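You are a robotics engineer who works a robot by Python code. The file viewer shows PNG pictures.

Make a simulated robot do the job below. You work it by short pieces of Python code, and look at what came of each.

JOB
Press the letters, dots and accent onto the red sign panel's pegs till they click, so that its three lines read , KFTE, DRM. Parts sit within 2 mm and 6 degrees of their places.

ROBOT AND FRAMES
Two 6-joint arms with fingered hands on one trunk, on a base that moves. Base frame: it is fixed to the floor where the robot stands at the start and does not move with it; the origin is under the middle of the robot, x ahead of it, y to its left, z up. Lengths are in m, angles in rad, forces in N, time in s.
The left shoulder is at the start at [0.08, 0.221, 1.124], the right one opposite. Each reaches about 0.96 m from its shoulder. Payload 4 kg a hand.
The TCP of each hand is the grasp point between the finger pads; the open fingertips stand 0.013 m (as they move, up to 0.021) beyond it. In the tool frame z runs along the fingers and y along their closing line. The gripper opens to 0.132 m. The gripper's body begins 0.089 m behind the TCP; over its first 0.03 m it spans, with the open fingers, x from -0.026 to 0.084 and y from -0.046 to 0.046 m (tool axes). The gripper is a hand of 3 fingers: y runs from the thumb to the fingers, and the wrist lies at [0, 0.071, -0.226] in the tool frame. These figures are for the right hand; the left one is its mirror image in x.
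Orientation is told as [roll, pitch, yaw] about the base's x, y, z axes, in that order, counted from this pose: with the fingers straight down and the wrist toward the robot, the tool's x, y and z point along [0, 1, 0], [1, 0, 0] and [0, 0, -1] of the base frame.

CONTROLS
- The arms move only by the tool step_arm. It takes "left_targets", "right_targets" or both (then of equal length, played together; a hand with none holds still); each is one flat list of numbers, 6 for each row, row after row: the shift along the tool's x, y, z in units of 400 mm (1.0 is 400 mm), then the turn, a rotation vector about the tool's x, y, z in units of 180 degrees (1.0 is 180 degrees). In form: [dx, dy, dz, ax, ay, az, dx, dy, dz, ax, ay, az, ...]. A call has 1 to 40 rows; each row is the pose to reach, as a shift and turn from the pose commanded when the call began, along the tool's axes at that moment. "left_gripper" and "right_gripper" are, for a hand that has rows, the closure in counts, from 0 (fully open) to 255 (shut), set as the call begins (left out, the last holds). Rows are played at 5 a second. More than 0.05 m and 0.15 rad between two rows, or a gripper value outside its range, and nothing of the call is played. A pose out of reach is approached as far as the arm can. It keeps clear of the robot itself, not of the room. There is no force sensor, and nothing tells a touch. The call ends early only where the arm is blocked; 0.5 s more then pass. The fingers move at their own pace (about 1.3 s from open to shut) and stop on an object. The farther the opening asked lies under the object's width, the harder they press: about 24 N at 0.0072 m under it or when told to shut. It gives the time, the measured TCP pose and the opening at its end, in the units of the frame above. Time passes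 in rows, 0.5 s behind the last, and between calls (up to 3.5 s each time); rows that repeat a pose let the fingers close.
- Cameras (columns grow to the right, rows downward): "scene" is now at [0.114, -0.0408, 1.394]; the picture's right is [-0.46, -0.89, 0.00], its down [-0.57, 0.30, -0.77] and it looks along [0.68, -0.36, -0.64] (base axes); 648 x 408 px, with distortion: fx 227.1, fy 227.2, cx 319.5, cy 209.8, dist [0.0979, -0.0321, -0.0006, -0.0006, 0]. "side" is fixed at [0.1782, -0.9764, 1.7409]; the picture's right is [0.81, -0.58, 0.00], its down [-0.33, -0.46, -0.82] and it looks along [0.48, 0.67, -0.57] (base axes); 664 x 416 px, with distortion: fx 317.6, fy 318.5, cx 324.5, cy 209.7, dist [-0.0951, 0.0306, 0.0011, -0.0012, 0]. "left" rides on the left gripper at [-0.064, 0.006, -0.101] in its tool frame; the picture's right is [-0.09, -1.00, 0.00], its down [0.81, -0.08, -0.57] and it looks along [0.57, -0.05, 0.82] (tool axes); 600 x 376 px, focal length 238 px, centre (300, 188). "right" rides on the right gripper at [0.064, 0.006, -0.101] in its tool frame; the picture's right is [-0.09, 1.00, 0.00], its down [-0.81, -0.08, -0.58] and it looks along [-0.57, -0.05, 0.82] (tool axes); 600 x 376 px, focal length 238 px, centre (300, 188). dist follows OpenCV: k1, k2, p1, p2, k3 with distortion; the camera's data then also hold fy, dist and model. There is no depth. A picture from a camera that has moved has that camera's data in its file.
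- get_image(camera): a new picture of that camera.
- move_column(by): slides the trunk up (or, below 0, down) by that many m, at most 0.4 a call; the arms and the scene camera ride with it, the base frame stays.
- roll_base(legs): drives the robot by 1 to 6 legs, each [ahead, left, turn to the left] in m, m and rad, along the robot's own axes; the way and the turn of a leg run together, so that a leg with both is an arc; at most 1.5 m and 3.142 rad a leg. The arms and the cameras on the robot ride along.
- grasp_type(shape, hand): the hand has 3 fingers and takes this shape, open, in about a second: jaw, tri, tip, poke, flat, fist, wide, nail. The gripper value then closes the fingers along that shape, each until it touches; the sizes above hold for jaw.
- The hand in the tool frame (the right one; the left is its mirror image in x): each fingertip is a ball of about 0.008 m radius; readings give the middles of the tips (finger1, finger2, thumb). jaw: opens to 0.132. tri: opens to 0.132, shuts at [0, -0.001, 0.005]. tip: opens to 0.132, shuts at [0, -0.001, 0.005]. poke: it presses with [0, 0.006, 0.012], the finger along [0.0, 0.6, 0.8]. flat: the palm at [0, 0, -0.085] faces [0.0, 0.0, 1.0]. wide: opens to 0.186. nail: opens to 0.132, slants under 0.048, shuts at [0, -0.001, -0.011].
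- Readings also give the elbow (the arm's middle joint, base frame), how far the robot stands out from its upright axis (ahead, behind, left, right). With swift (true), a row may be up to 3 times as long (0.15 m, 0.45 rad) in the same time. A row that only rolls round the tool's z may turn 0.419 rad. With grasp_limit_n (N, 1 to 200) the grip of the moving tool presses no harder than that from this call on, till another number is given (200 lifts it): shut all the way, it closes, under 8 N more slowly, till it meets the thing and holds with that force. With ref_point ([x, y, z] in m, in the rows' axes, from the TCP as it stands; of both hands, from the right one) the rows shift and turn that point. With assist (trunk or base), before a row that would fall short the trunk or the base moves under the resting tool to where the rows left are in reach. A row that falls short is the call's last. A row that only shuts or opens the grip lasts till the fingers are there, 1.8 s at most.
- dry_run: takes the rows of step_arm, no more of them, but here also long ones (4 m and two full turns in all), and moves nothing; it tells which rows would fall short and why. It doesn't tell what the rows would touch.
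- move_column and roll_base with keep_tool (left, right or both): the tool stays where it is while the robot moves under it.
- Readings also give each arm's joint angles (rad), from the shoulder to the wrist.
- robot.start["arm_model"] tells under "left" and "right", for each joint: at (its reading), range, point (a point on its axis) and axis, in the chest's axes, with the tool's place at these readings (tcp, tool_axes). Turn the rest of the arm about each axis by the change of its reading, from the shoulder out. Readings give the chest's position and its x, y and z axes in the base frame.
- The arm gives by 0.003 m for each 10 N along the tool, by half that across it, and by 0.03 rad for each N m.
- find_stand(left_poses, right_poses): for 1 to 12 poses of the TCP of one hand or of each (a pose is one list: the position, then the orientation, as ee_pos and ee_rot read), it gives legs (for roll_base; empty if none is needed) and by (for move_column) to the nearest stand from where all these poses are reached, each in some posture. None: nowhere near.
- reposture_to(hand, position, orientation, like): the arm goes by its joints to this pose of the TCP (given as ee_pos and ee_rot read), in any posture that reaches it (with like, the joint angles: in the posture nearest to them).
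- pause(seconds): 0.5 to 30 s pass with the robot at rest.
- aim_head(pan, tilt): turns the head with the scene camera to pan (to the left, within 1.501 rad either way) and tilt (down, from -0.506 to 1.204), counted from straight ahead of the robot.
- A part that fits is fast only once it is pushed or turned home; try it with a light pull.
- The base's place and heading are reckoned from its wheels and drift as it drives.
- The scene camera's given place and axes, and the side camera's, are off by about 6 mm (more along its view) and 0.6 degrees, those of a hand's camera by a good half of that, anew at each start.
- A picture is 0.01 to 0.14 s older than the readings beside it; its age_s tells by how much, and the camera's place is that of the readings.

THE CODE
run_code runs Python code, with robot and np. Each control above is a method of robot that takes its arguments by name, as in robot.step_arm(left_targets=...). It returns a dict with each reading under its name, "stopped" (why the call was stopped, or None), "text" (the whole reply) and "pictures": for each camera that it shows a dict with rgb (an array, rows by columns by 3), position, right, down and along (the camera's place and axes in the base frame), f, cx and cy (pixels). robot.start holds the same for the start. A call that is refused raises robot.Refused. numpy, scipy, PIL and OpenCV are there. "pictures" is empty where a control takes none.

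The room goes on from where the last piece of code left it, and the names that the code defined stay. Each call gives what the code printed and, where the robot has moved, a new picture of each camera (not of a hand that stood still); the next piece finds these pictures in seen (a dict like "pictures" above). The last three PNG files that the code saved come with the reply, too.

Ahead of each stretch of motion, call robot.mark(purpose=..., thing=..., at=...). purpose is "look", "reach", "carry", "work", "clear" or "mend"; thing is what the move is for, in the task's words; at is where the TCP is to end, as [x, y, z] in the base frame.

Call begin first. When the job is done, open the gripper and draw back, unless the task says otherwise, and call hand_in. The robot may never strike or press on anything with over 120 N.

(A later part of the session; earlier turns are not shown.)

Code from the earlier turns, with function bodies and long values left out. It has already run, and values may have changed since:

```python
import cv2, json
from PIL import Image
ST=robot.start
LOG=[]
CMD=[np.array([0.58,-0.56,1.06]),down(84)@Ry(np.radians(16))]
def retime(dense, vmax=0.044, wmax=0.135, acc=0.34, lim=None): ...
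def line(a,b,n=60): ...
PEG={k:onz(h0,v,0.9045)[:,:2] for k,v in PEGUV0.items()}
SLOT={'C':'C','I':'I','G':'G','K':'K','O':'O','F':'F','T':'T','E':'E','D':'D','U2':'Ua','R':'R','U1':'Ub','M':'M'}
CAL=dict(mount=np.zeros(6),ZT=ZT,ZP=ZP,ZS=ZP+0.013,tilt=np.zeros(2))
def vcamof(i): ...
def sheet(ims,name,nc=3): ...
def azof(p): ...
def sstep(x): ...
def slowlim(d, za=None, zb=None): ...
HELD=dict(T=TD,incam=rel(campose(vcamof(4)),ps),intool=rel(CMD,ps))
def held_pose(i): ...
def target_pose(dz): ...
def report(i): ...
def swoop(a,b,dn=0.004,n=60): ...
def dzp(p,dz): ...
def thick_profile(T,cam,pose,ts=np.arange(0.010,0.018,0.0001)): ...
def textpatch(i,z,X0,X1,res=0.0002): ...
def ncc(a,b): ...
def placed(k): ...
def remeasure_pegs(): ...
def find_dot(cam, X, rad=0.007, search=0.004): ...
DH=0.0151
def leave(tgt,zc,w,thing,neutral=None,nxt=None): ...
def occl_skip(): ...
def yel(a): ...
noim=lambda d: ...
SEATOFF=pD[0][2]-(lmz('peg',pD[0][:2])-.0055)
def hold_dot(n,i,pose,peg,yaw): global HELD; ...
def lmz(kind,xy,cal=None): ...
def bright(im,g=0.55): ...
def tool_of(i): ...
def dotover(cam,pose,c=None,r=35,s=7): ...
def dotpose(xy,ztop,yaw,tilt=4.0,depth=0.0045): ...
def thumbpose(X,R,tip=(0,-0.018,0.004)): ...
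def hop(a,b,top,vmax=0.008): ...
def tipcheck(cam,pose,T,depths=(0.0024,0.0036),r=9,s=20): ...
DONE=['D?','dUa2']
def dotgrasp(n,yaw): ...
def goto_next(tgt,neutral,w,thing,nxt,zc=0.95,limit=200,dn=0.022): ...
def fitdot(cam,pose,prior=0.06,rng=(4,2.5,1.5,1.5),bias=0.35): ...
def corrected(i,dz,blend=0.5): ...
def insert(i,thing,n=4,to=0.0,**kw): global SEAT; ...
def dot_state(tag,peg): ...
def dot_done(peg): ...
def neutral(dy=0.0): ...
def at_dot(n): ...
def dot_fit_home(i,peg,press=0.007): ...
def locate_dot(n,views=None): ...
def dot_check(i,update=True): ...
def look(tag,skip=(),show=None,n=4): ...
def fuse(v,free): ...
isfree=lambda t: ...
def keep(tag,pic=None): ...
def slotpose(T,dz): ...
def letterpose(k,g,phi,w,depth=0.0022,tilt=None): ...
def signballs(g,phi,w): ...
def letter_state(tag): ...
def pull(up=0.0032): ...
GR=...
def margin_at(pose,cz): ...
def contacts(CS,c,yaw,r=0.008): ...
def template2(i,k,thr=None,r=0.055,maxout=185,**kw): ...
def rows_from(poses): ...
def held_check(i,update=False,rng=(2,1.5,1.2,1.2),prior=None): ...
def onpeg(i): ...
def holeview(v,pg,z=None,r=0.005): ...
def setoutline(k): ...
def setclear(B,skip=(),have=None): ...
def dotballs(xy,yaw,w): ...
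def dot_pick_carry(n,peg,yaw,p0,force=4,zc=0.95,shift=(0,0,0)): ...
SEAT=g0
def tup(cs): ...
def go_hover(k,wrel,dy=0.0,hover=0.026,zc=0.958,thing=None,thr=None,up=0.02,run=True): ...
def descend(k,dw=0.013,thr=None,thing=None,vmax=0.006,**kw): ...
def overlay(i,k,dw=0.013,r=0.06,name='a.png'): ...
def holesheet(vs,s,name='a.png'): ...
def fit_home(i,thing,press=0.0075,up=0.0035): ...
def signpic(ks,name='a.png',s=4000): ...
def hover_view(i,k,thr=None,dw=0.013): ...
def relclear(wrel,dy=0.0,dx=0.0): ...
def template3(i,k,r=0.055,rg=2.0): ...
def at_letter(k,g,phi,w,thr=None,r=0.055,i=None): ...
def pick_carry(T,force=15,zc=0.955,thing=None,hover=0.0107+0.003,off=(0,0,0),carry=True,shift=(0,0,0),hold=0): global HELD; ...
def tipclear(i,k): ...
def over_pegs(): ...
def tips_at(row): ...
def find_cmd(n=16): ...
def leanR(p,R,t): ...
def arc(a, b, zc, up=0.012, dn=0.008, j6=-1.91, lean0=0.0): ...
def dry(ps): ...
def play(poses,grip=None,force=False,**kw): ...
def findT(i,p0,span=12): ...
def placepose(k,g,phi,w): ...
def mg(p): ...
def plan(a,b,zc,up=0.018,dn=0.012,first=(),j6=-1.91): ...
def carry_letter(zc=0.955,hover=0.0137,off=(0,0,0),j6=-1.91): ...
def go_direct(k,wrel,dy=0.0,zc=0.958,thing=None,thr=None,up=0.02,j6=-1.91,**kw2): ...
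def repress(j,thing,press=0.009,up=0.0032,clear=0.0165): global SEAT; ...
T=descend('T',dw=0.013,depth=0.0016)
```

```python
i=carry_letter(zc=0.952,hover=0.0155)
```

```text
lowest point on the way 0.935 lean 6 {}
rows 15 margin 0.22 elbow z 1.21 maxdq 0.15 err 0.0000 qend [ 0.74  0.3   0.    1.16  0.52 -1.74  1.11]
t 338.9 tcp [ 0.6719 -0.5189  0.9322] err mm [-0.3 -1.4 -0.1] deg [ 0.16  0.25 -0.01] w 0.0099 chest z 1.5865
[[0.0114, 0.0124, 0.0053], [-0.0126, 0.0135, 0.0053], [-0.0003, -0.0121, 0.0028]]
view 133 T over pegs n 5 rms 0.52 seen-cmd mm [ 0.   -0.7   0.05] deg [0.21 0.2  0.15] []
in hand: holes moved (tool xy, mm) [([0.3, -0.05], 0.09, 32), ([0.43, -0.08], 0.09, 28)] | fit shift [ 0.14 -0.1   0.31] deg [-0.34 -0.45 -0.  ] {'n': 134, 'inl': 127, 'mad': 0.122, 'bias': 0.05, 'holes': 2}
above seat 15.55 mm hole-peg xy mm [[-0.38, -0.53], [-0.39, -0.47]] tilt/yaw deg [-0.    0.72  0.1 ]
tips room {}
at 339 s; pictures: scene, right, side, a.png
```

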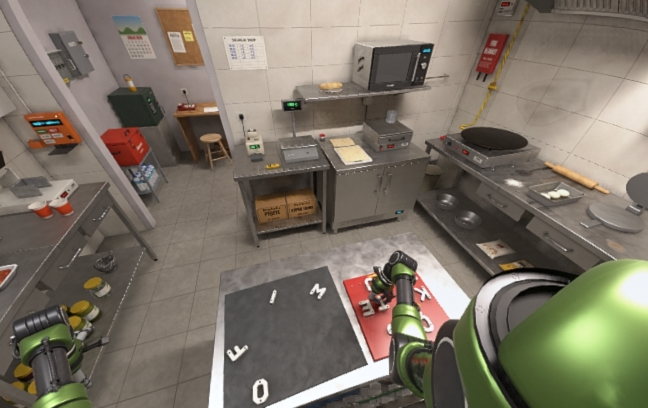

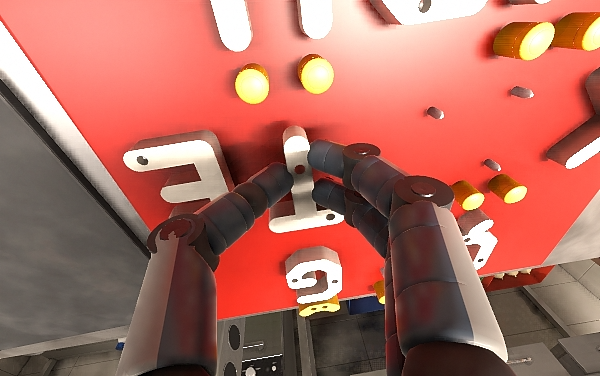

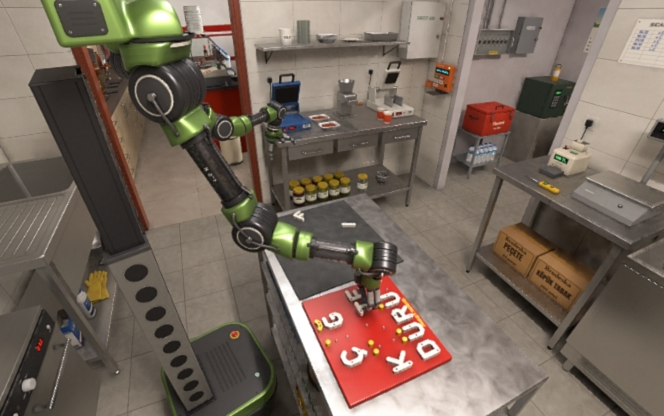

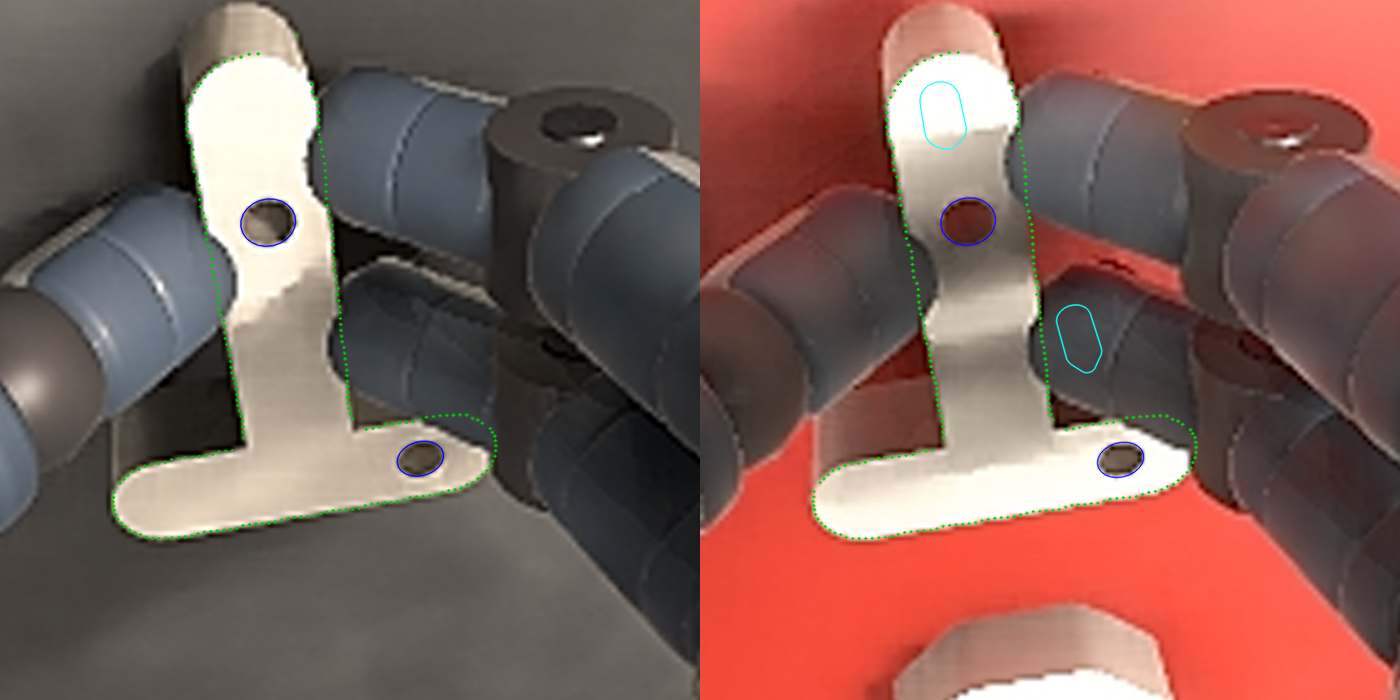

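```python
j=fit_home(i,'letter T',press=0.0085,up=0.0033);print(ST['right_fingertips'])
```

```text
rows 5 margin 0.28 elbow z 1.24 maxdq 0.02 err 0.0000 qend [ 0.74  0.31  0.    1.11  0.52 -1.7   1.08]
t 340.3 tcp [ 0.6721 -0.5178  0.919 ] err mm [-0.1 -0.6  1.6] deg [ 0.24 -0.05  0.25] w 0.0098 chest z 1.5866
lag 1.6 mm
rows 2 margin 0.32 elbow z 1.24 maxdq 0.03 err 0.0000 qend [ 0.74  0.32  0.    1.07  0.52 -1.67  1.06]
t 341.2 tcp [ 0.6727 -0.5171  0.9166] err mm [0.5 0.1 8. ] deg [ 0.07 -0.25  0.33] w 0.0106 chest z 1.5862
view 134 T pressed n 5 rms 0.33 seen-cmd mm [0.45 0.04 8.13] deg [ 0.11 -0.2   0.28] []
in hand: holes moved (tool xy, mm) [([-1.45, 0.73], 0.12, 28), ([-0.91, 0.41], 0.09, 27)] | fit shift [-0.3   0.45 -1.17] deg [-0.17 -0.6   0.01] {'n': 125, 'inl': 117, 'mad': 0.162, 'bias': -0.0, 'holes': 2}
above seat 0.88 mm hole-peg xy mm [[-0.16, 0.2], [-0.16, 0.23]] tilt/yaw deg [-0.1   0.22  0.05]
   hand -0.37 hole tops [np.float64(0.96), np.float64(0.8)]
   hole heights from pegs (h, side) [(0.91, -0.03), (1.09, -0.21)]
rows 3 margin 0.31 elbow z 1.24 maxdq 0.01 err 0.0000 qend [ 0.74  0.31  0.    1.1   0.52 -1.7   1.08]
t 342.0 tcp [ 0.6713 -0.5171  0.9175] err mm [-0.9  0.1 -2.6] deg [ 0.31 -0.01  0.24] w 0.0106 chest z 1.586
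view 135 T pulled n 5 rms 0.42 seen-cmd mm [ 0.18 -0.13 -2.11] deg [ 0.28 -0.04  0.29] []
in hand: holes moved (tool xy, mm) [([1.33, -0.24], 0.16, 30), ([0.74, -0.19], 0.06, 30)] | fit shift [ 0.43 -0.2   0.74] deg [-0.08  0.66 -0.07] {'n': 132, 'inl': 124, 'mad': 0.145, 'bias': 0.03, 'holes': 2}
above seat 1.32 mm hole-peg xy mm [[0.17, -0.05], [0.15, 0.09]] tilt/yaw deg [-0.17 -0.22  0.2 ]
   hand 0.81 hole tops [np.float64(1.25), np.float64(1.38)]
   hole heights from pegs (h, side) [(1.08, 0.03), (1.27, -0.13)]
[[0.0114, 0.0124, 0.0053], [-0.0127, 0.0137, 0.0049], [-0.0003, -0.0121, 0.0028]]
at 342 s; pictures: scene, right, side, a.png
```

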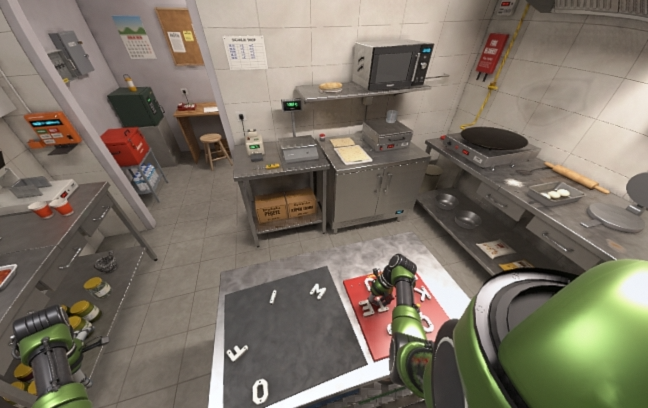

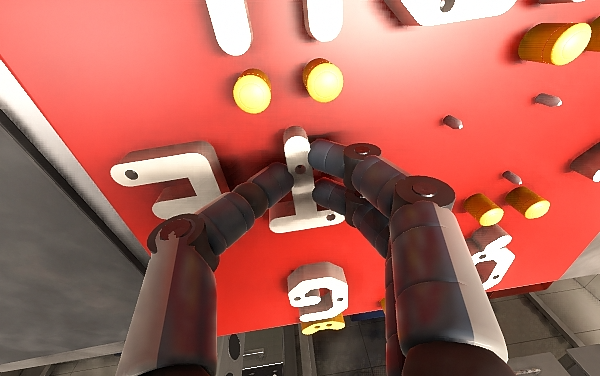

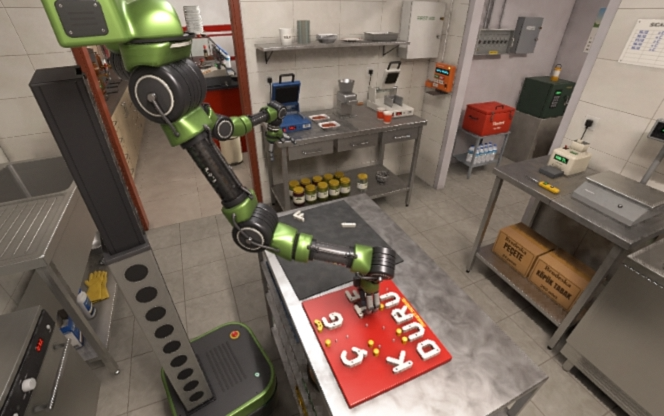

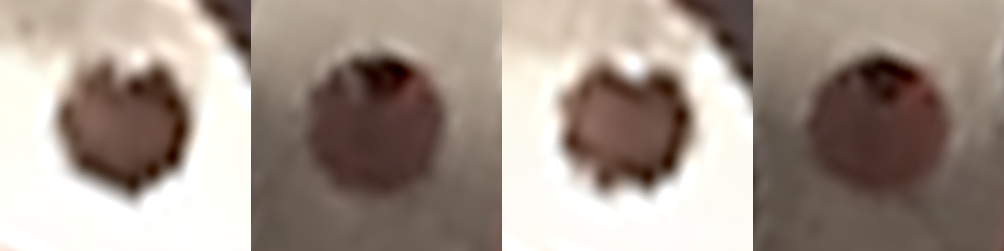

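```python
placed('T');DONE.append('T')
GR['O']=((-59.5,-10.6),-90.5,0.047)
relclear(0.04)
go_hover('O',0.04,hover=0.025,zc=0.953,up=0.018)
```

```text
release room {'E': [61.8, 60.7, 5.1], 'T': [12.9, 3.6, 14.7]}
rows 19 margin 0.21 elbow z 1.21 maxdq 0.13 err 0.0000 qend [-0.55 -0.03  0.    1.56  0.53 -1.1   2.18]
rows 19 margin 0.21 elbow z 1.21 maxdq 0.13 err 0.0000 qend [-0.55 -0.03  0.    1.56  0.53 -1.1   2.18]
t 346.9 tcp [0.6299 0.0136 0.9293] err mm [-0.8  0.5  0.6] deg [-0.08  0.31 -0.16] w 0.0397 chest z 1.5851
view 136 over O n 1 rms 0.16 seen-cmd mm [-0.27  0.95  0.75] deg [-0.06  0.16 -0.13] []
contacts [(24.0, 8.0), (24.0, 1.0), (-23.8, -2.0)] {'O': 6.0}
at 347 s; pictures: scene, right, side, a.png
```

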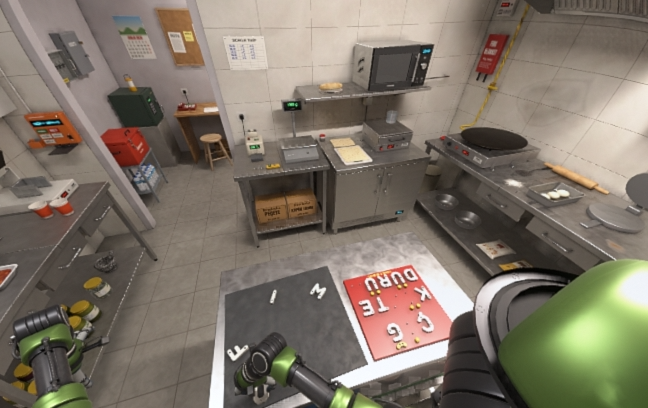

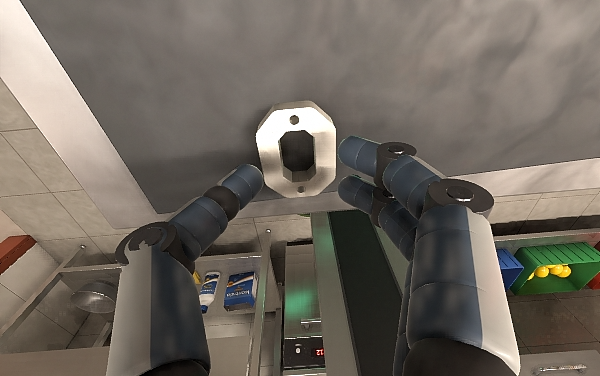

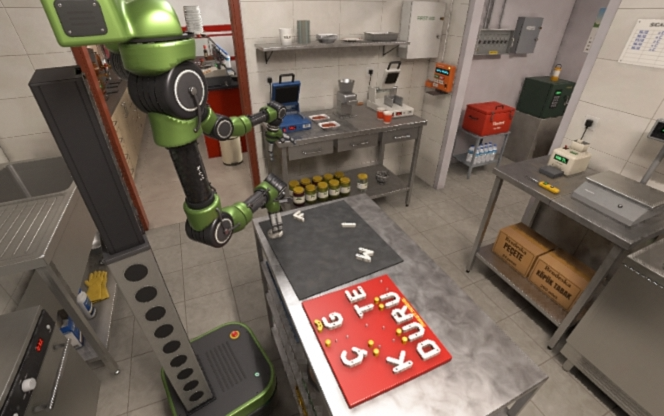

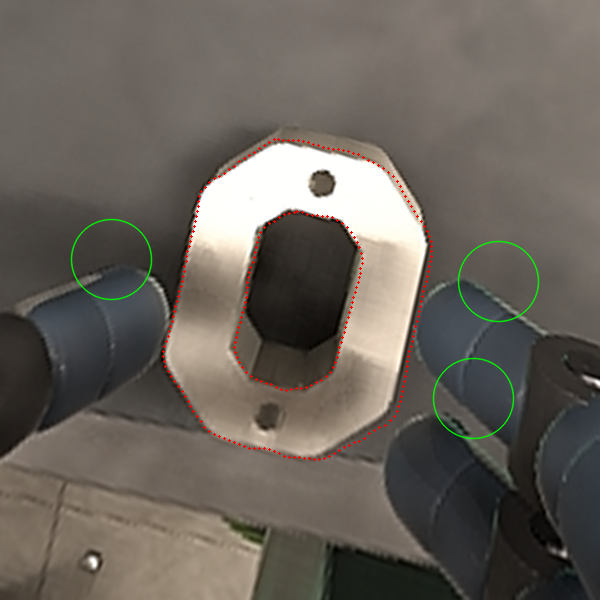

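```python
GR['O']=((-60.2,-10.9),-90.5,0.046)
T=descend('O',dw=0.013)
```

```text
rows 7 margin 0.83 elbow z 1.21 maxdq 0.02 err 0.0000 qend [-0.54 -0.02  0.    1.47  0.55 -1.04  2.13]
t 348.8 tcp [0.6304 0.0133 0.9042] err mm [-0.2 -0.5  0.5] deg [-0.05  0.3  -0.16] w 0.0586 chest z 1.5851
view 137 at_O n 1 rms 0.04 seen-cmd mm [ 0.13 -0.28  0.42] deg [-0.07  0.25 -0.14] []
grasp centre in tool [-1.6 -0.5] yaw err 0.1 edge pts 321
contacts [(22.8, -11.0), (22.2, -22.0), (-23.9, -8.0)]
at 349 s; pictures: scene, right, side, a.png
```

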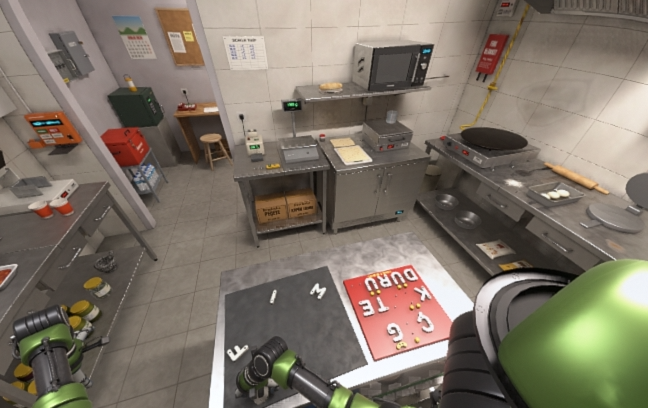

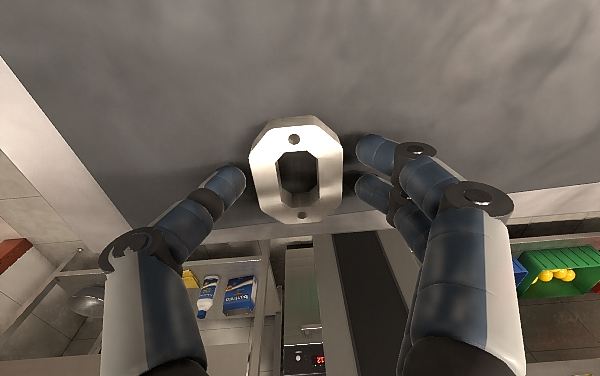

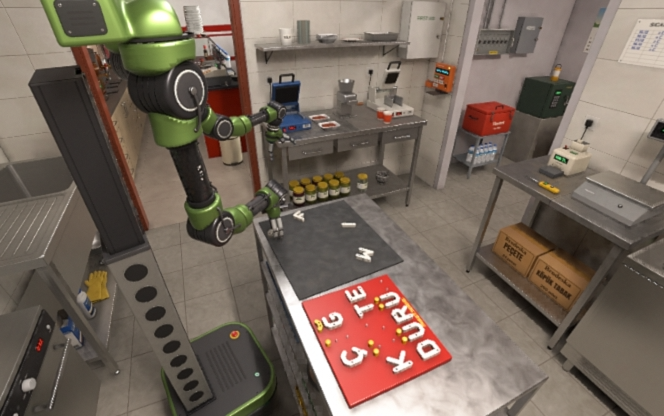

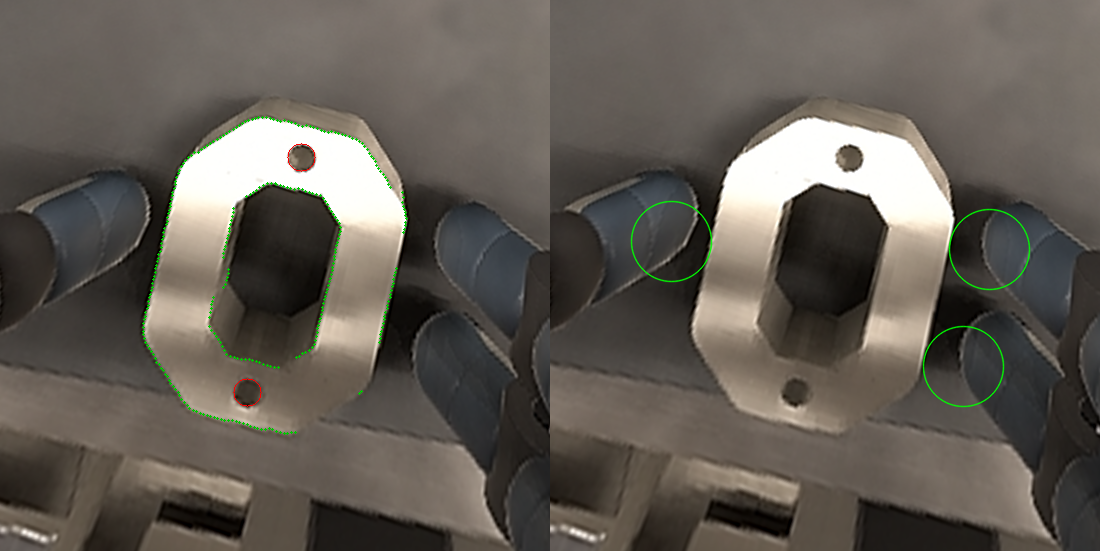

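```python
i=pick_carry(T,force=15,zc=0.965,hover=0.016,shift=CMD[1]@[0.0005,-0.0004,0])
```

```text
rows 1 margin 0.87 elbow z 1.21 maxdq 0.01 err 0.0000 qend [-0.54 -0.02  0.    1.47  0.55 -1.04  2.13]
t 350.2 tcp [0.6322 0.013  0.9025] err mm [ 1.  -1.1 -1.2] deg [-0.12  0.26 -0.16] w 0.0427 chest z 1.5851
[[0.0116, 0.0285, 0.0048], [-0.0122, 0.0285, 0.0047], [-0.0003, -0.0292, 0.003]]
view 138 O gripped n 0 rms 0.00 seen-cmd mm [ 0.65 -0.43 -0.65] deg [-0.09  0.2  -0.15] []
moved [0.4  0.79 0.03] [ 0.17  0.19 -0.35] {'n': 150, 'inl': 142, 'mad': 0.1, 'bias': -0.01, 'holes': 2, 'herr': [[-0.0, 0.03], [0.01, 0.05]]}
Traceback (most recent call last):
  File "code165", line 1, in <module>
    i=pick_carry(T,force=15,zc=0.965,hover=0.016,shift=CMD[1]@[0.0005,-0.0004,0])
  File "code134", line 11, in pick_carry
    if info['inl']<0.45*len(T['P']) or np.linalg.norm(rv(ps[1])[:2])>0.1: Image.fromarray(HELD['im']).save('a.png');raise RuntimeError('check grasp')
                                                                                                                    ^^^^^^^^^^^^^^^^^^^^^^^^^^^^^^^^^
RuntimeError: check grasp
at 350 s; pictures: scene, right, side, a.png
```

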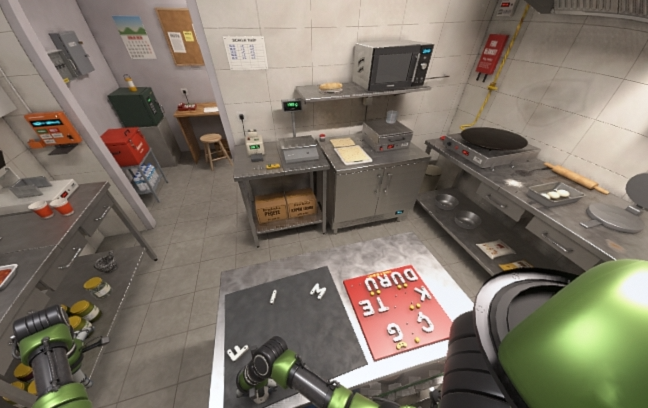

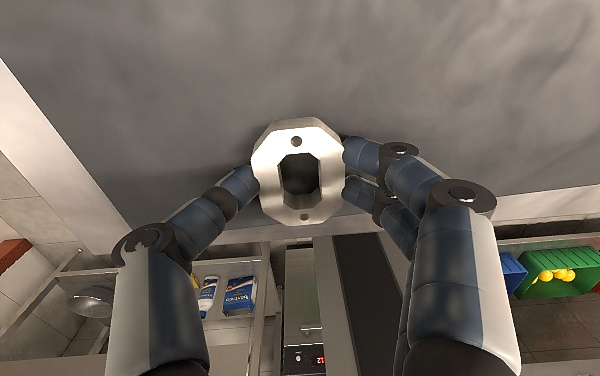

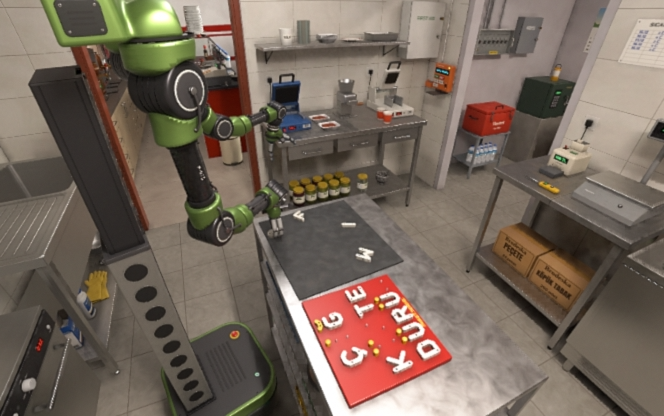

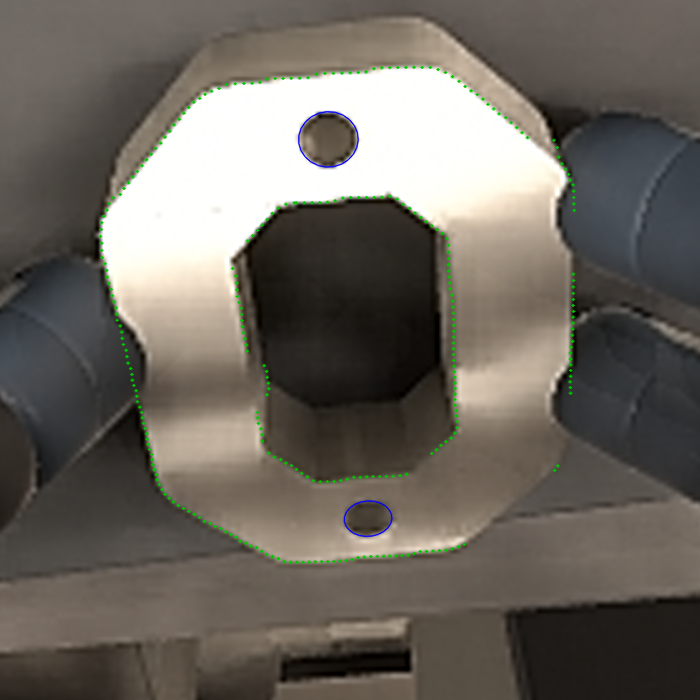

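```python
i=carry_letter(zc=0.965,hover=0.016)
```

```text
lean 23 deg (need 23)
lowest point on the way 0.941 lean 25 {}
rows 31 margin 0.10 elbow z 1.21 maxdq 0.22 err 0.0000 qend [ 0.8   0.32  0.    1.12 -0.6  -1.12 -1.97]
t 357.6 tcp [ 0.6354 -0.6463  0.9332] err mm [ 1.2 -0.7  0.2] deg [-0.1   0.15  0.05] w 0.0426 chest z 1.586
[[0.0123, 0.0272, 0.0049], [-0.0124, 0.0283, 0.004], [-0.0003, -0.0292, 0.003]]
view 139 O over pegs n 9 rms 0.32 seen-cmd mm [ 0.64 -0.99 -0.78] deg [-0.13  0.19 -0.01] []
in hand: holes moved (tool xy, mm) [([-0.01, -0.21], 0.04, 28), ([0.48, -0.03], 0.09, 32)] | fit shift [-0.1  -0.13  0.36] deg [ 0.51  0.28 -0.19] {'n': 163, 'inl': 163, 'mad': 0.122, 'bias': 0.04, 'holes': 2}
above seat 15.15 mm hole-peg xy mm [[0.17, -1.15], [0.2, -1.0]] tilt/yaw deg [-0.57  0.57  0.19]
tips room {}
at 358 s; pictures: scene, right, side, a.png
```

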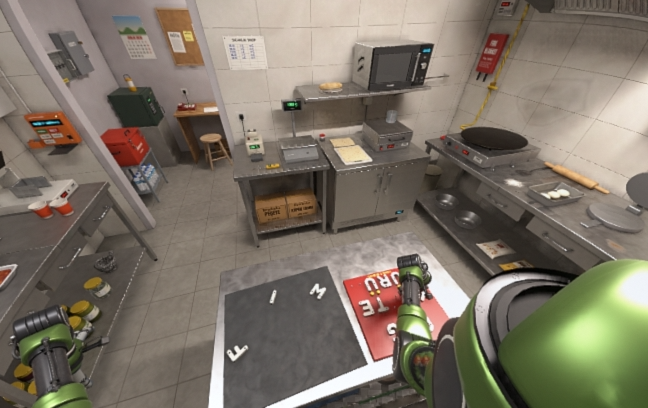

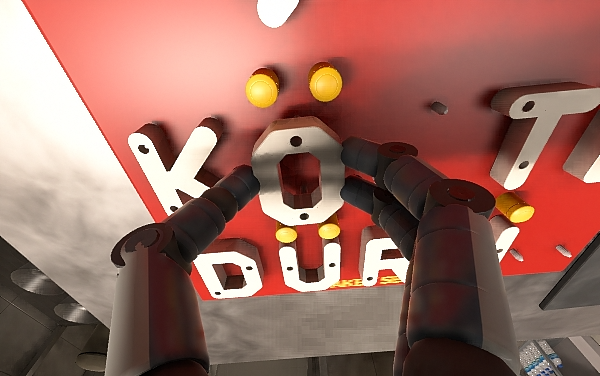

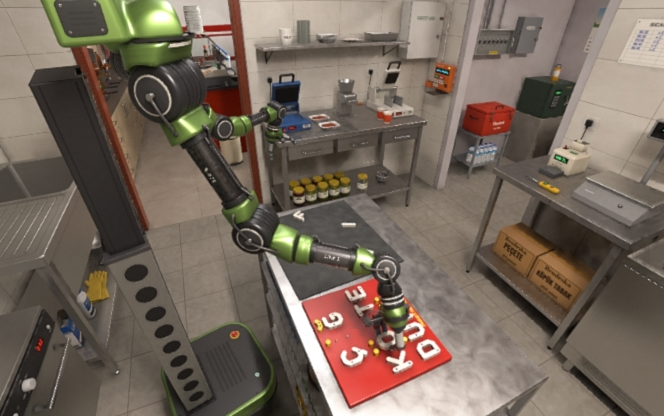

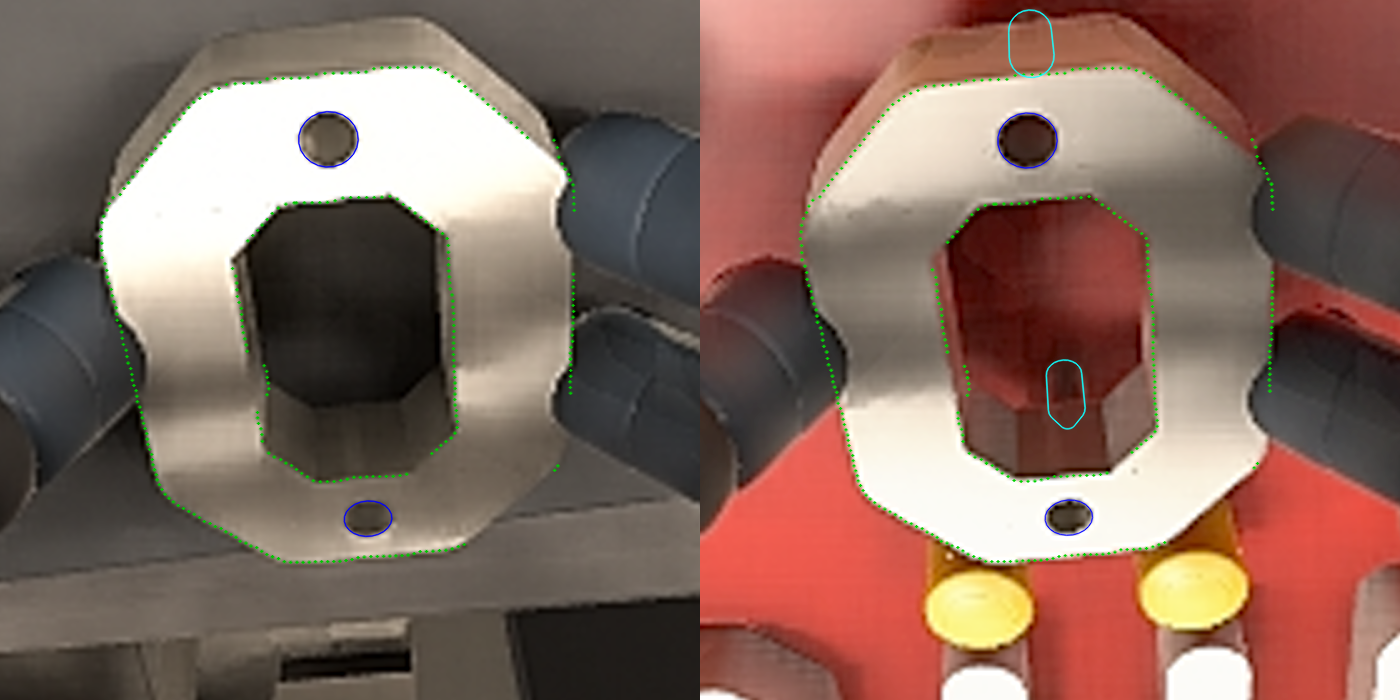

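```python
j=fit_home(i,'letter O',press=0.0085,up=0.0033);print(ST['right_fingertips'])
```

```text
rows 5 margin 0.90 elbow z 1.24 maxdq 0.02 err 0.0000 qend [ 0.8   0.33  0.    1.07 -0.6  -1.08 -1.94]
t 359.0 tcp [ 0.6348 -0.645   0.919 ] err mm [0.8 0.1 1.1] deg [0.   0.04 0.1 ] w 0.0416 chest z 1.586
lag 1.1 mm
rows 2 margin 0.94 elbow z 1.24 maxdq 0.03 err 0.0000 qend [ 0.8   0.34  0.    1.03 -0.61 -1.05 -1.92]
t 359.8 tcp [ 0.6349 -0.6461  0.9181] err mm [ 0.9 -1.   9. ] deg [-0.9  -0.05  0.09] w 0.0427 chest z 1.5862
view 140 O pressed n 8 rms 0.51 seen-cmd mm [ 0.89 -0.55  8.09] deg [-0.84  0.03  0.09] []
in hand: holes moved (tool xy, mm) [([-0.17, -0.01], 0.07, 25), ([-0.08, -0.1], 0.21, 32)] | fit shift [-0.32 -0.05  0.02] deg [-0.71  0.07  0.09] {'n': 160, 'inl': 157, 'mad': 0.127, 'bias': 0.05, 'holes': 0}
above seat 0.10 mm hole-peg xy mm [[0.73, -0.11], [0.73, -0.08]] tilt/yaw deg [ 0.   -0.26  0.03]
   hand -0.41 hole tops [np.float64(-0.01), np.float64(0.2)]
   hole heights from pegs (h, side) [(0.88, 0.07), (0.83, 0.07)]
rows 3 margin 0.93 elbow z 1.25 maxdq 0.02 err 0.0000 qend [ 0.8   0.33  0.    1.06 -0.6  -1.08 -1.95]
t 360.8 tcp [ 0.6339 -0.6465  0.9207] err mm [-0.1 -1.4  0.2] deg [-0.08 -0.06  0.27] w 0.0423 chest z 1.5857
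view 141 O pulled n 8 rms 0.43 seen-cmd mm [ 0.63 -0.33 -0.39] deg [-0.19  0.01  0.24] []
in hand: holes moved (tool xy, mm) [([0.43, -0.38], 0.05, 25), ([0.06, -0.42], 0.07, 32)] | fit shift [ 0.08 -0.42  0.28] deg [-0.54 -1.13 -0.  ] {'n': 159, 'inl': 158, 'mad': 0.092, 'bias': 0.03, 'holes': 1}
above seat 2.70 mm hole-peg xy mm [[0.58, -0.06], [0.59, 0.04]] tilt/yaw deg [ 0.93 -1.49  0.13]
   hand 2.51 hole tops [np.float64(2.18), np.float64(3.23)]
   hole heights from pegs (h, side) [(2.6, -0.21), (3.5, -0.09)]
[[0.0123, 0.0272, 0.0049], [-0.012, 0.0277, 0.0044], [-0.0005, -0.0299, 0.0043]]
at 361 s; pictures: scene, right, side, a.png
```

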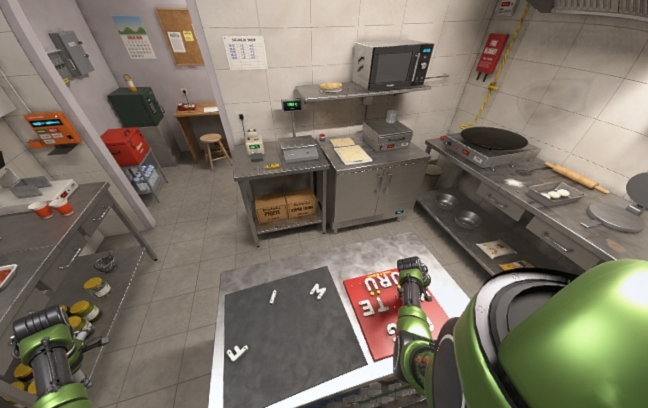

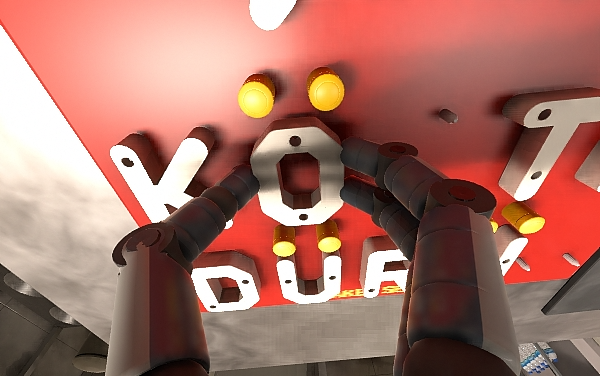

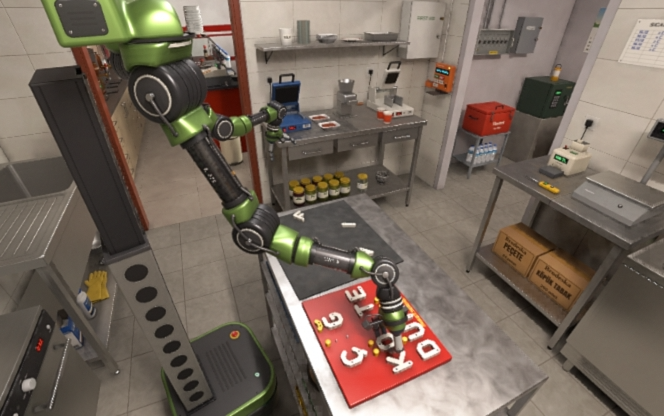

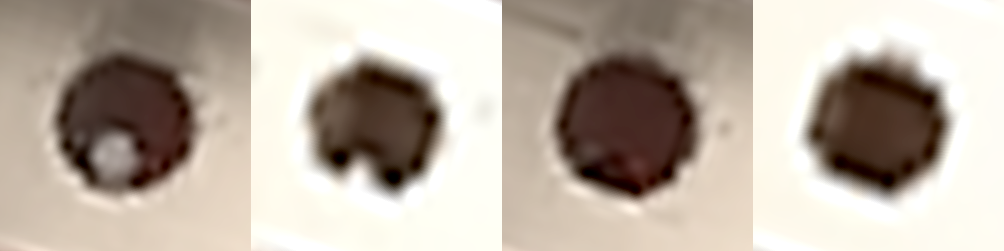

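```python
j=repress(j,'letter O',press=0.0095,up=0.0033);print(ST['right_fingertips'])
```

```text
rows 4 margin 0.88 elbow z 1.24 maxdq 0.02 err 0.0000 qend [ 0.8   0.31  0.    1.14 -0.58 -1.13 -1.98]
t 362.0 tcp [ 0.6343 -0.6447  0.9343] err mm [0.3 0.4 0.2] deg [-0.09 -0.11  0.27] w 0.0423 chest z 1.5857
view 142 O over pegs n 9 rms 0.38 seen-cmd mm [ 0.96 -0.1  -0.17] deg [-0.04 -0.04  0.19] []
in hand: holes moved (tool xy, mm) [([0.02, -0.1], 0.04, 24), ([0.28, -0.07], 0.08, 32)] | fit shift [ 0.16 -0.05 -0.12] deg [-0.08  0.26  0.06] {'n': 160, 'inl': 156, 'mad': 0.133, 'bias': 0.05, 'holes': 1}
above seat 16.63 mm hole-peg xy mm [[0.71, 0.26], [0.7, 0.28]] tilt/yaw deg [ 1.21 -1.3   0.04]
tips room {}
rows 5 margin 0.89 elbow z 1.24 maxdq 0.05 err 0.0000 qend [ 0.79  0.33  0.    1.06 -0.64 -1.09 -1.92]
t 363.3 tcp [ 0.6342 -0.6461  0.9179] err mm [ 0.3 -1.1 -0. ] deg [ 0.12 -0.13  0.17] w 0.0423 chest z 1.5857
lag -0.0 mm
rows 2 margin 0.93 elbow z 1.24 maxdq 0.03 err 0.0000 qend [ 0.79  0.34  0.    1.02 -0.65 -1.06 -1.9 ]
t 364.2 tcp [ 0.6347 -0.6457  0.9155] err mm [ 0.8 -0.7  7.4] deg [-0.52 -0.34  0.17] w 0.0429 chest z 1.5867
view 143 O pressed n 7 rms 0.23 seen-cmd mm [ 1.21 -0.39  8.5 ] deg [-0.46 -0.3   0.18] []
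in hand: holes moved (tool xy, mm) [([-0.28, 0.23], 0.08, 28), ([-0.57, 0.29], 0.15, 32)] | fit shift [-0.08  0.31 -0.67] deg [ 0.08  0.18 -0.07] {'n': 164, 'inl': 163, 'mad': 0.158, 'bias': 0.06, 'holes': 2}
above seat -0.06 mm hole-peg xy mm [[0.7, -0.11], [0.71, -0.06]] tilt/yaw deg [-0.46 -0.07  0.06]
   hand -1.00 hole tops [np.float64(-0.13), np.float64(0.01)]
   hole heights from pegs (h, side) [(0.78, 0.19), (0.78, 0.23)]
rows 3 margin 0.92 elbow z 1.25 maxdq 0.02 err 0.0000 qend [ 0.79  0.34  0.    1.05 -0.64 -1.09 -1.92]
t 365.4 tcp [ 0.6345 -0.6449  0.9215] err mm [0.6 0.1 1.6] deg [ 0.15 -0.26  0.23] w 0.0428 chest z 1.5847
view 144 O pulled n 9 rms 0.20 seen-cmd mm [ 0.81 -0.11  0.63] deg [ 0.05 -0.19  0.21] []
in hand: holes moved (tool xy, mm) [([0.36, -0.1], 0.04, 28), ([0.4, -0.18], 0.09, 32)] | fit shift [-0.13 -0.18  0.74] deg [-0.13 -0.72  0.06] {'n': 165, 'inl': 163, 'mad': 0.087, 'bias': 0.03, 'holes': 2}
above seat 3.12 mm hole-peg xy mm [[0.53, 0.11], [0.53, 0.13]] tilt/yaw deg [ 0.02 -0.69  0.01]
   hand 2.94 hole tops [np.float64(2.84), np.float64(3.4)]
   hole heights from pegs (h, side) [(3.29, 0.2), (3.74, 0.21)]
[[0.0123, 0.0272, 0.0049], [-0.012, 0.0277, 0.0044], [-0.0005, -0.0301, 0.0035]]
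at 365 s; pictures: scene, side, a.png
```

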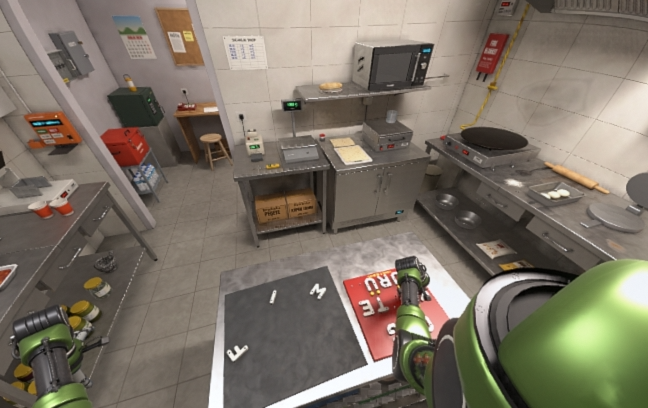

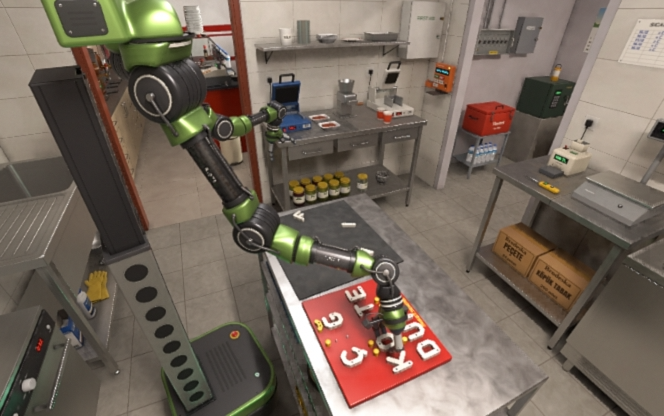

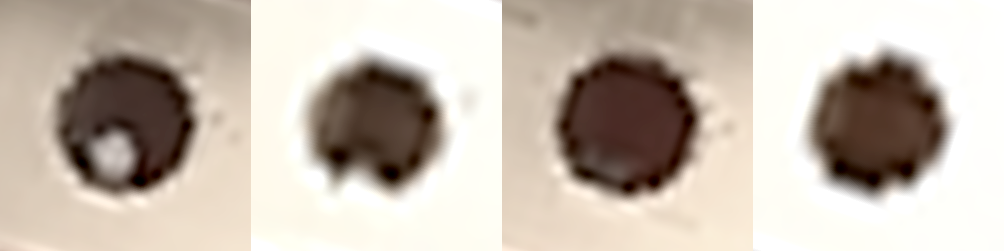

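```python
def pull2(h,amt=0.0018):
    play([dzp(SEAT,h-0.002),dzp(SEAT,h+0.0003),dzp(SEAT,h+amt)]);return letter_state('pulled')
def fit_home(i,thing,press=0.0085,amt=0.0018,dwell=0):
    insert(i,thing,to=0.0003)
    lag=ST['right_ee_pos'][2]-CMD[0][2];print('lag %.1f mm'%(lag*1e3))
    if lag>0.004: raise RuntimeError('did not slide on')
    n=int(np.ceil(press/0.0045))
    play([dzp(SEAT,-press*(a+1)/n) for a in range(n)]+[dzp(SEAT,-press)]*dwell);j=letter_state('pressed');onpeg(j);print(ST['right_fingertips'])
    h=(held_pose(j)[0][2]-target_pose(0)[0][2])
    if h>0.0016: raise RuntimeError('not seated')
    j2=pull2(h,amt);onpeg(j2);holesheet((j,j2),SLOT[HELD['T']['k']]);return j2
def repress(thing,force=None,clear=0.017,**kw):
    robot.mark(purpose='mend',thing=thing,at=dzp(SEAT,clear)[0].tolist())
    play(retime(line(CMD,dzp(SEAT,clear)),vmax=0.006,acc=0.8),**(dict(grip=255,grasp_limit_n=force) if force else {}))
    i=over_pegs()
    return fit_home(i,thing,**kw)
j=repress('letter O',force=22,press=0.013,amt=0.0019,dwell=2)
```

```text
rows 4 margin 0.87 elbow z 1.24 maxdq 0.02 err 0.0000 qend [ 0.79  0.31  0.    1.14 -0.62 -1.14 -1.96]
t 366.5 tcp [ 0.6339 -0.6444  0.9328] err mm [-0.   0.6 -1.8] deg [ 0.17 -0.14  0.23] w 0.0419 chest z 1.5847
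view 145 O over pegs n 9 rms 0.36 seen-cmd mm [ 0.67  0.63 -0.81] deg [ 0.14 -0.15  0.21] []
in hand: holes moved (tool xy, mm) [([0.23, 0.12], 0.03, 28), ([-0.0, 0.14], 0.08, 32)] | fit shift [0.11 0.12 0.02] deg [ 0.61 -0.61 -0.04] {'n': 165, 'inl': 163, 'mad': 0.154, 'bias': 0.04, 'holes': 2}
above seat 16.35 mm hole-peg xy mm [[0.4, 0.85], [0.4, 0.89]] tilt/yaw deg [-0.61 -1.12  0.05]
tips room {}
rows 5 margin 0.87 elbow z 1.24 maxdq 0.05 err 0.0000 qend [ 0.79  0.35  0.    1.04 -0.64 -1.11 -1.93]
t 368.0 tcp [ 0.6344 -0.6457  0.9183] err mm [ 0.4 -0.1 -0.1] deg [0.28 0.1  0.21] w 0.0419 chest z 1.5847
lag -0.1 mm
rows 5 margin 0.91 elbow z 1.25 maxdq 0.02 err 0.0000 qend [ 0.79  0.36  0.    0.98 -0.66 -1.07 -1.9 ]
t 369.2 tcp [ 0.636  -0.6465  0.916 ] err mm [ 2.  -0.9 10.9] deg [-0.65 -0.1  -0.03] w 0.0432 chest z 1.5862
view 146 O pressed n 7 rms 0.33 seen-cmd mm [ 1.17 -0.45 10.99] deg [-0.61 -0.09  0.09] []
in hand: holes moved (tool xy, mm) [([-0.36, 0.57], 0.04, 32), ([-1.05, 0.65], 0.19, 32)] | fit shift [ 0.02  0.67 -1.09] deg [-0.46 -0.48 -0.13] {'n': 171, 'inl': 169, 'mad': 0.099, 'bias': 0.0, 'holes': 2}
above seat -0.33 mm hole-peg xy mm [[0.91, -0.17], [0.91, -0.19]] tilt/yaw deg [-0.4  -0.52 -0.03]
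   hand -2.01 hole tops [np.float64(-0.58), np.float64(-0.08)]
   hole heights from pegs (h, side) [(0.94, 0.17), (0.79, 0.14)]
[[0.0121, 0.0291, 0.0054], [-0.0114, 0.029, 0.0044], [-0.0002, -0.0278, 0.003]]
rows 3 margin 0.91 elbow z 1.25 maxdq 0.02 err 0.0000 qend [ 0.79  0.36  0.    1.02 -0.64 -1.1  -1.92]
t 370.3 tcp [ 0.6342 -0.646   0.9197] err mm [ 0.2 -0.4  0.1] deg [0.09 0.03 0.15] w 0.0433 chest z 1.5865
view 147 O pulled n 8 rms 0.30 seen-cmd mm [ 0.95 -0.25  0.34] deg [0.12 0.   0.1 ] []
in hand: holes moved (tool xy, mm) [([0.1, 0.05], 0.05, 32), ([0.9, 0.16], 0.1, 32)] | fit shift [-0.09  0.06  0.67] deg [ 1.24  0.64 -0.03] {'n': 171, 'inl': 167, 'mad': 0.085, 'bias': -0.01, 'holes': 2}
above seat 2.92 mm hole-peg xy mm [[0.55, -0.01], [0.56, 0.04]] tilt/yaw deg [-0.75  0.48  0.07]
   hand 1.91 hole tops [np.float64(3.05), np.float64(2.79)]
   hole heights from pegs (h, side) [(4.2, 0.33), (3.4, 0.4)]
at 370 s; pictures: scene, side, a.png
```

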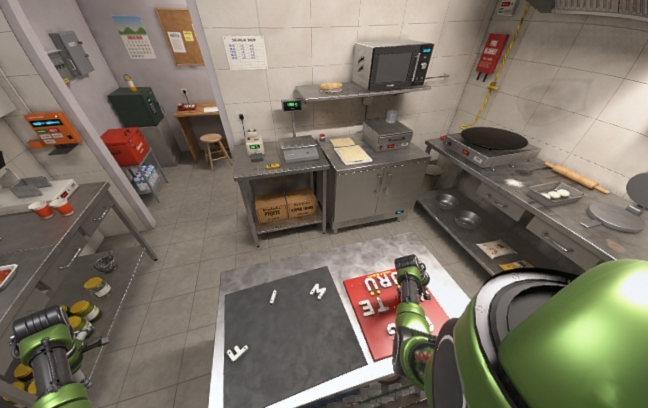

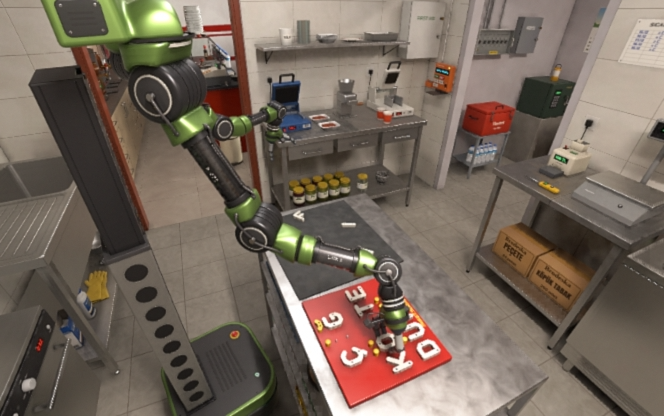

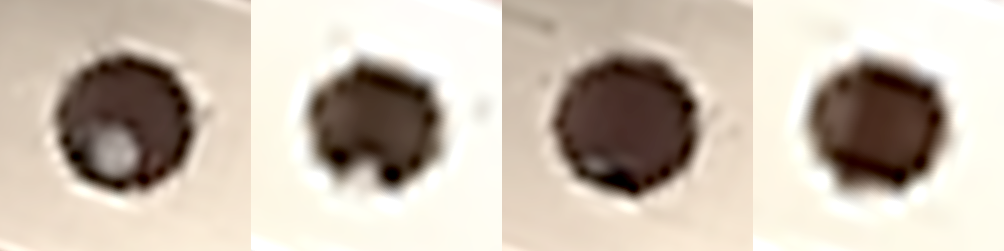

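```python
print('SEATOFF',SEATOFF,'DH',DH,CAL)
# peg-tip depth: tip blob centre against hole centre along the view direction
ims=[]
for s,vs in (('O',(140,143,146)),('K',(111,112)),('C',(80,)),('G',(120,)),('E',(125,128))):
    for v in vs:
        for pg in PEG[s][:1]:
            cam=vcamof(v);d=np.r_[pg,CAL['ZS']]-cam['position'];im=bright(holeview(v,pg),0.7)
            cv2.putText(im,'%s %d t%.2f'%(s,v,np.linalg.norm(d[:2])/-d[2]),(5,20),0,0.6,(0,0,255),2);ims.append(im)
sheet(ims,'a.png',5)
Image.fromarray(bright(cv2.resize(LOG[146]['pic']['rgb'][60:260,90:400],None,fx=4.5,fy=4.5,interpolation=cv2.INTER_CUBIC),0.7)).save('b.png')
```

```text
SEATOFF 0.014365343655345142 DH 0.0151 {'mount': array([ 0.0007, -0.0023, -0.0032, -0.006 , -0.0018, -0.0006]), 'ZT': np.float64(0.901793114122661), 'ZP': np.float64(0.9019949346617298), 'ZS': np.float64(0.9157739915360321), 'tilt': array([ 0.0004, -0.0006])}
at 370 s; pictures: a.png, b.png
```

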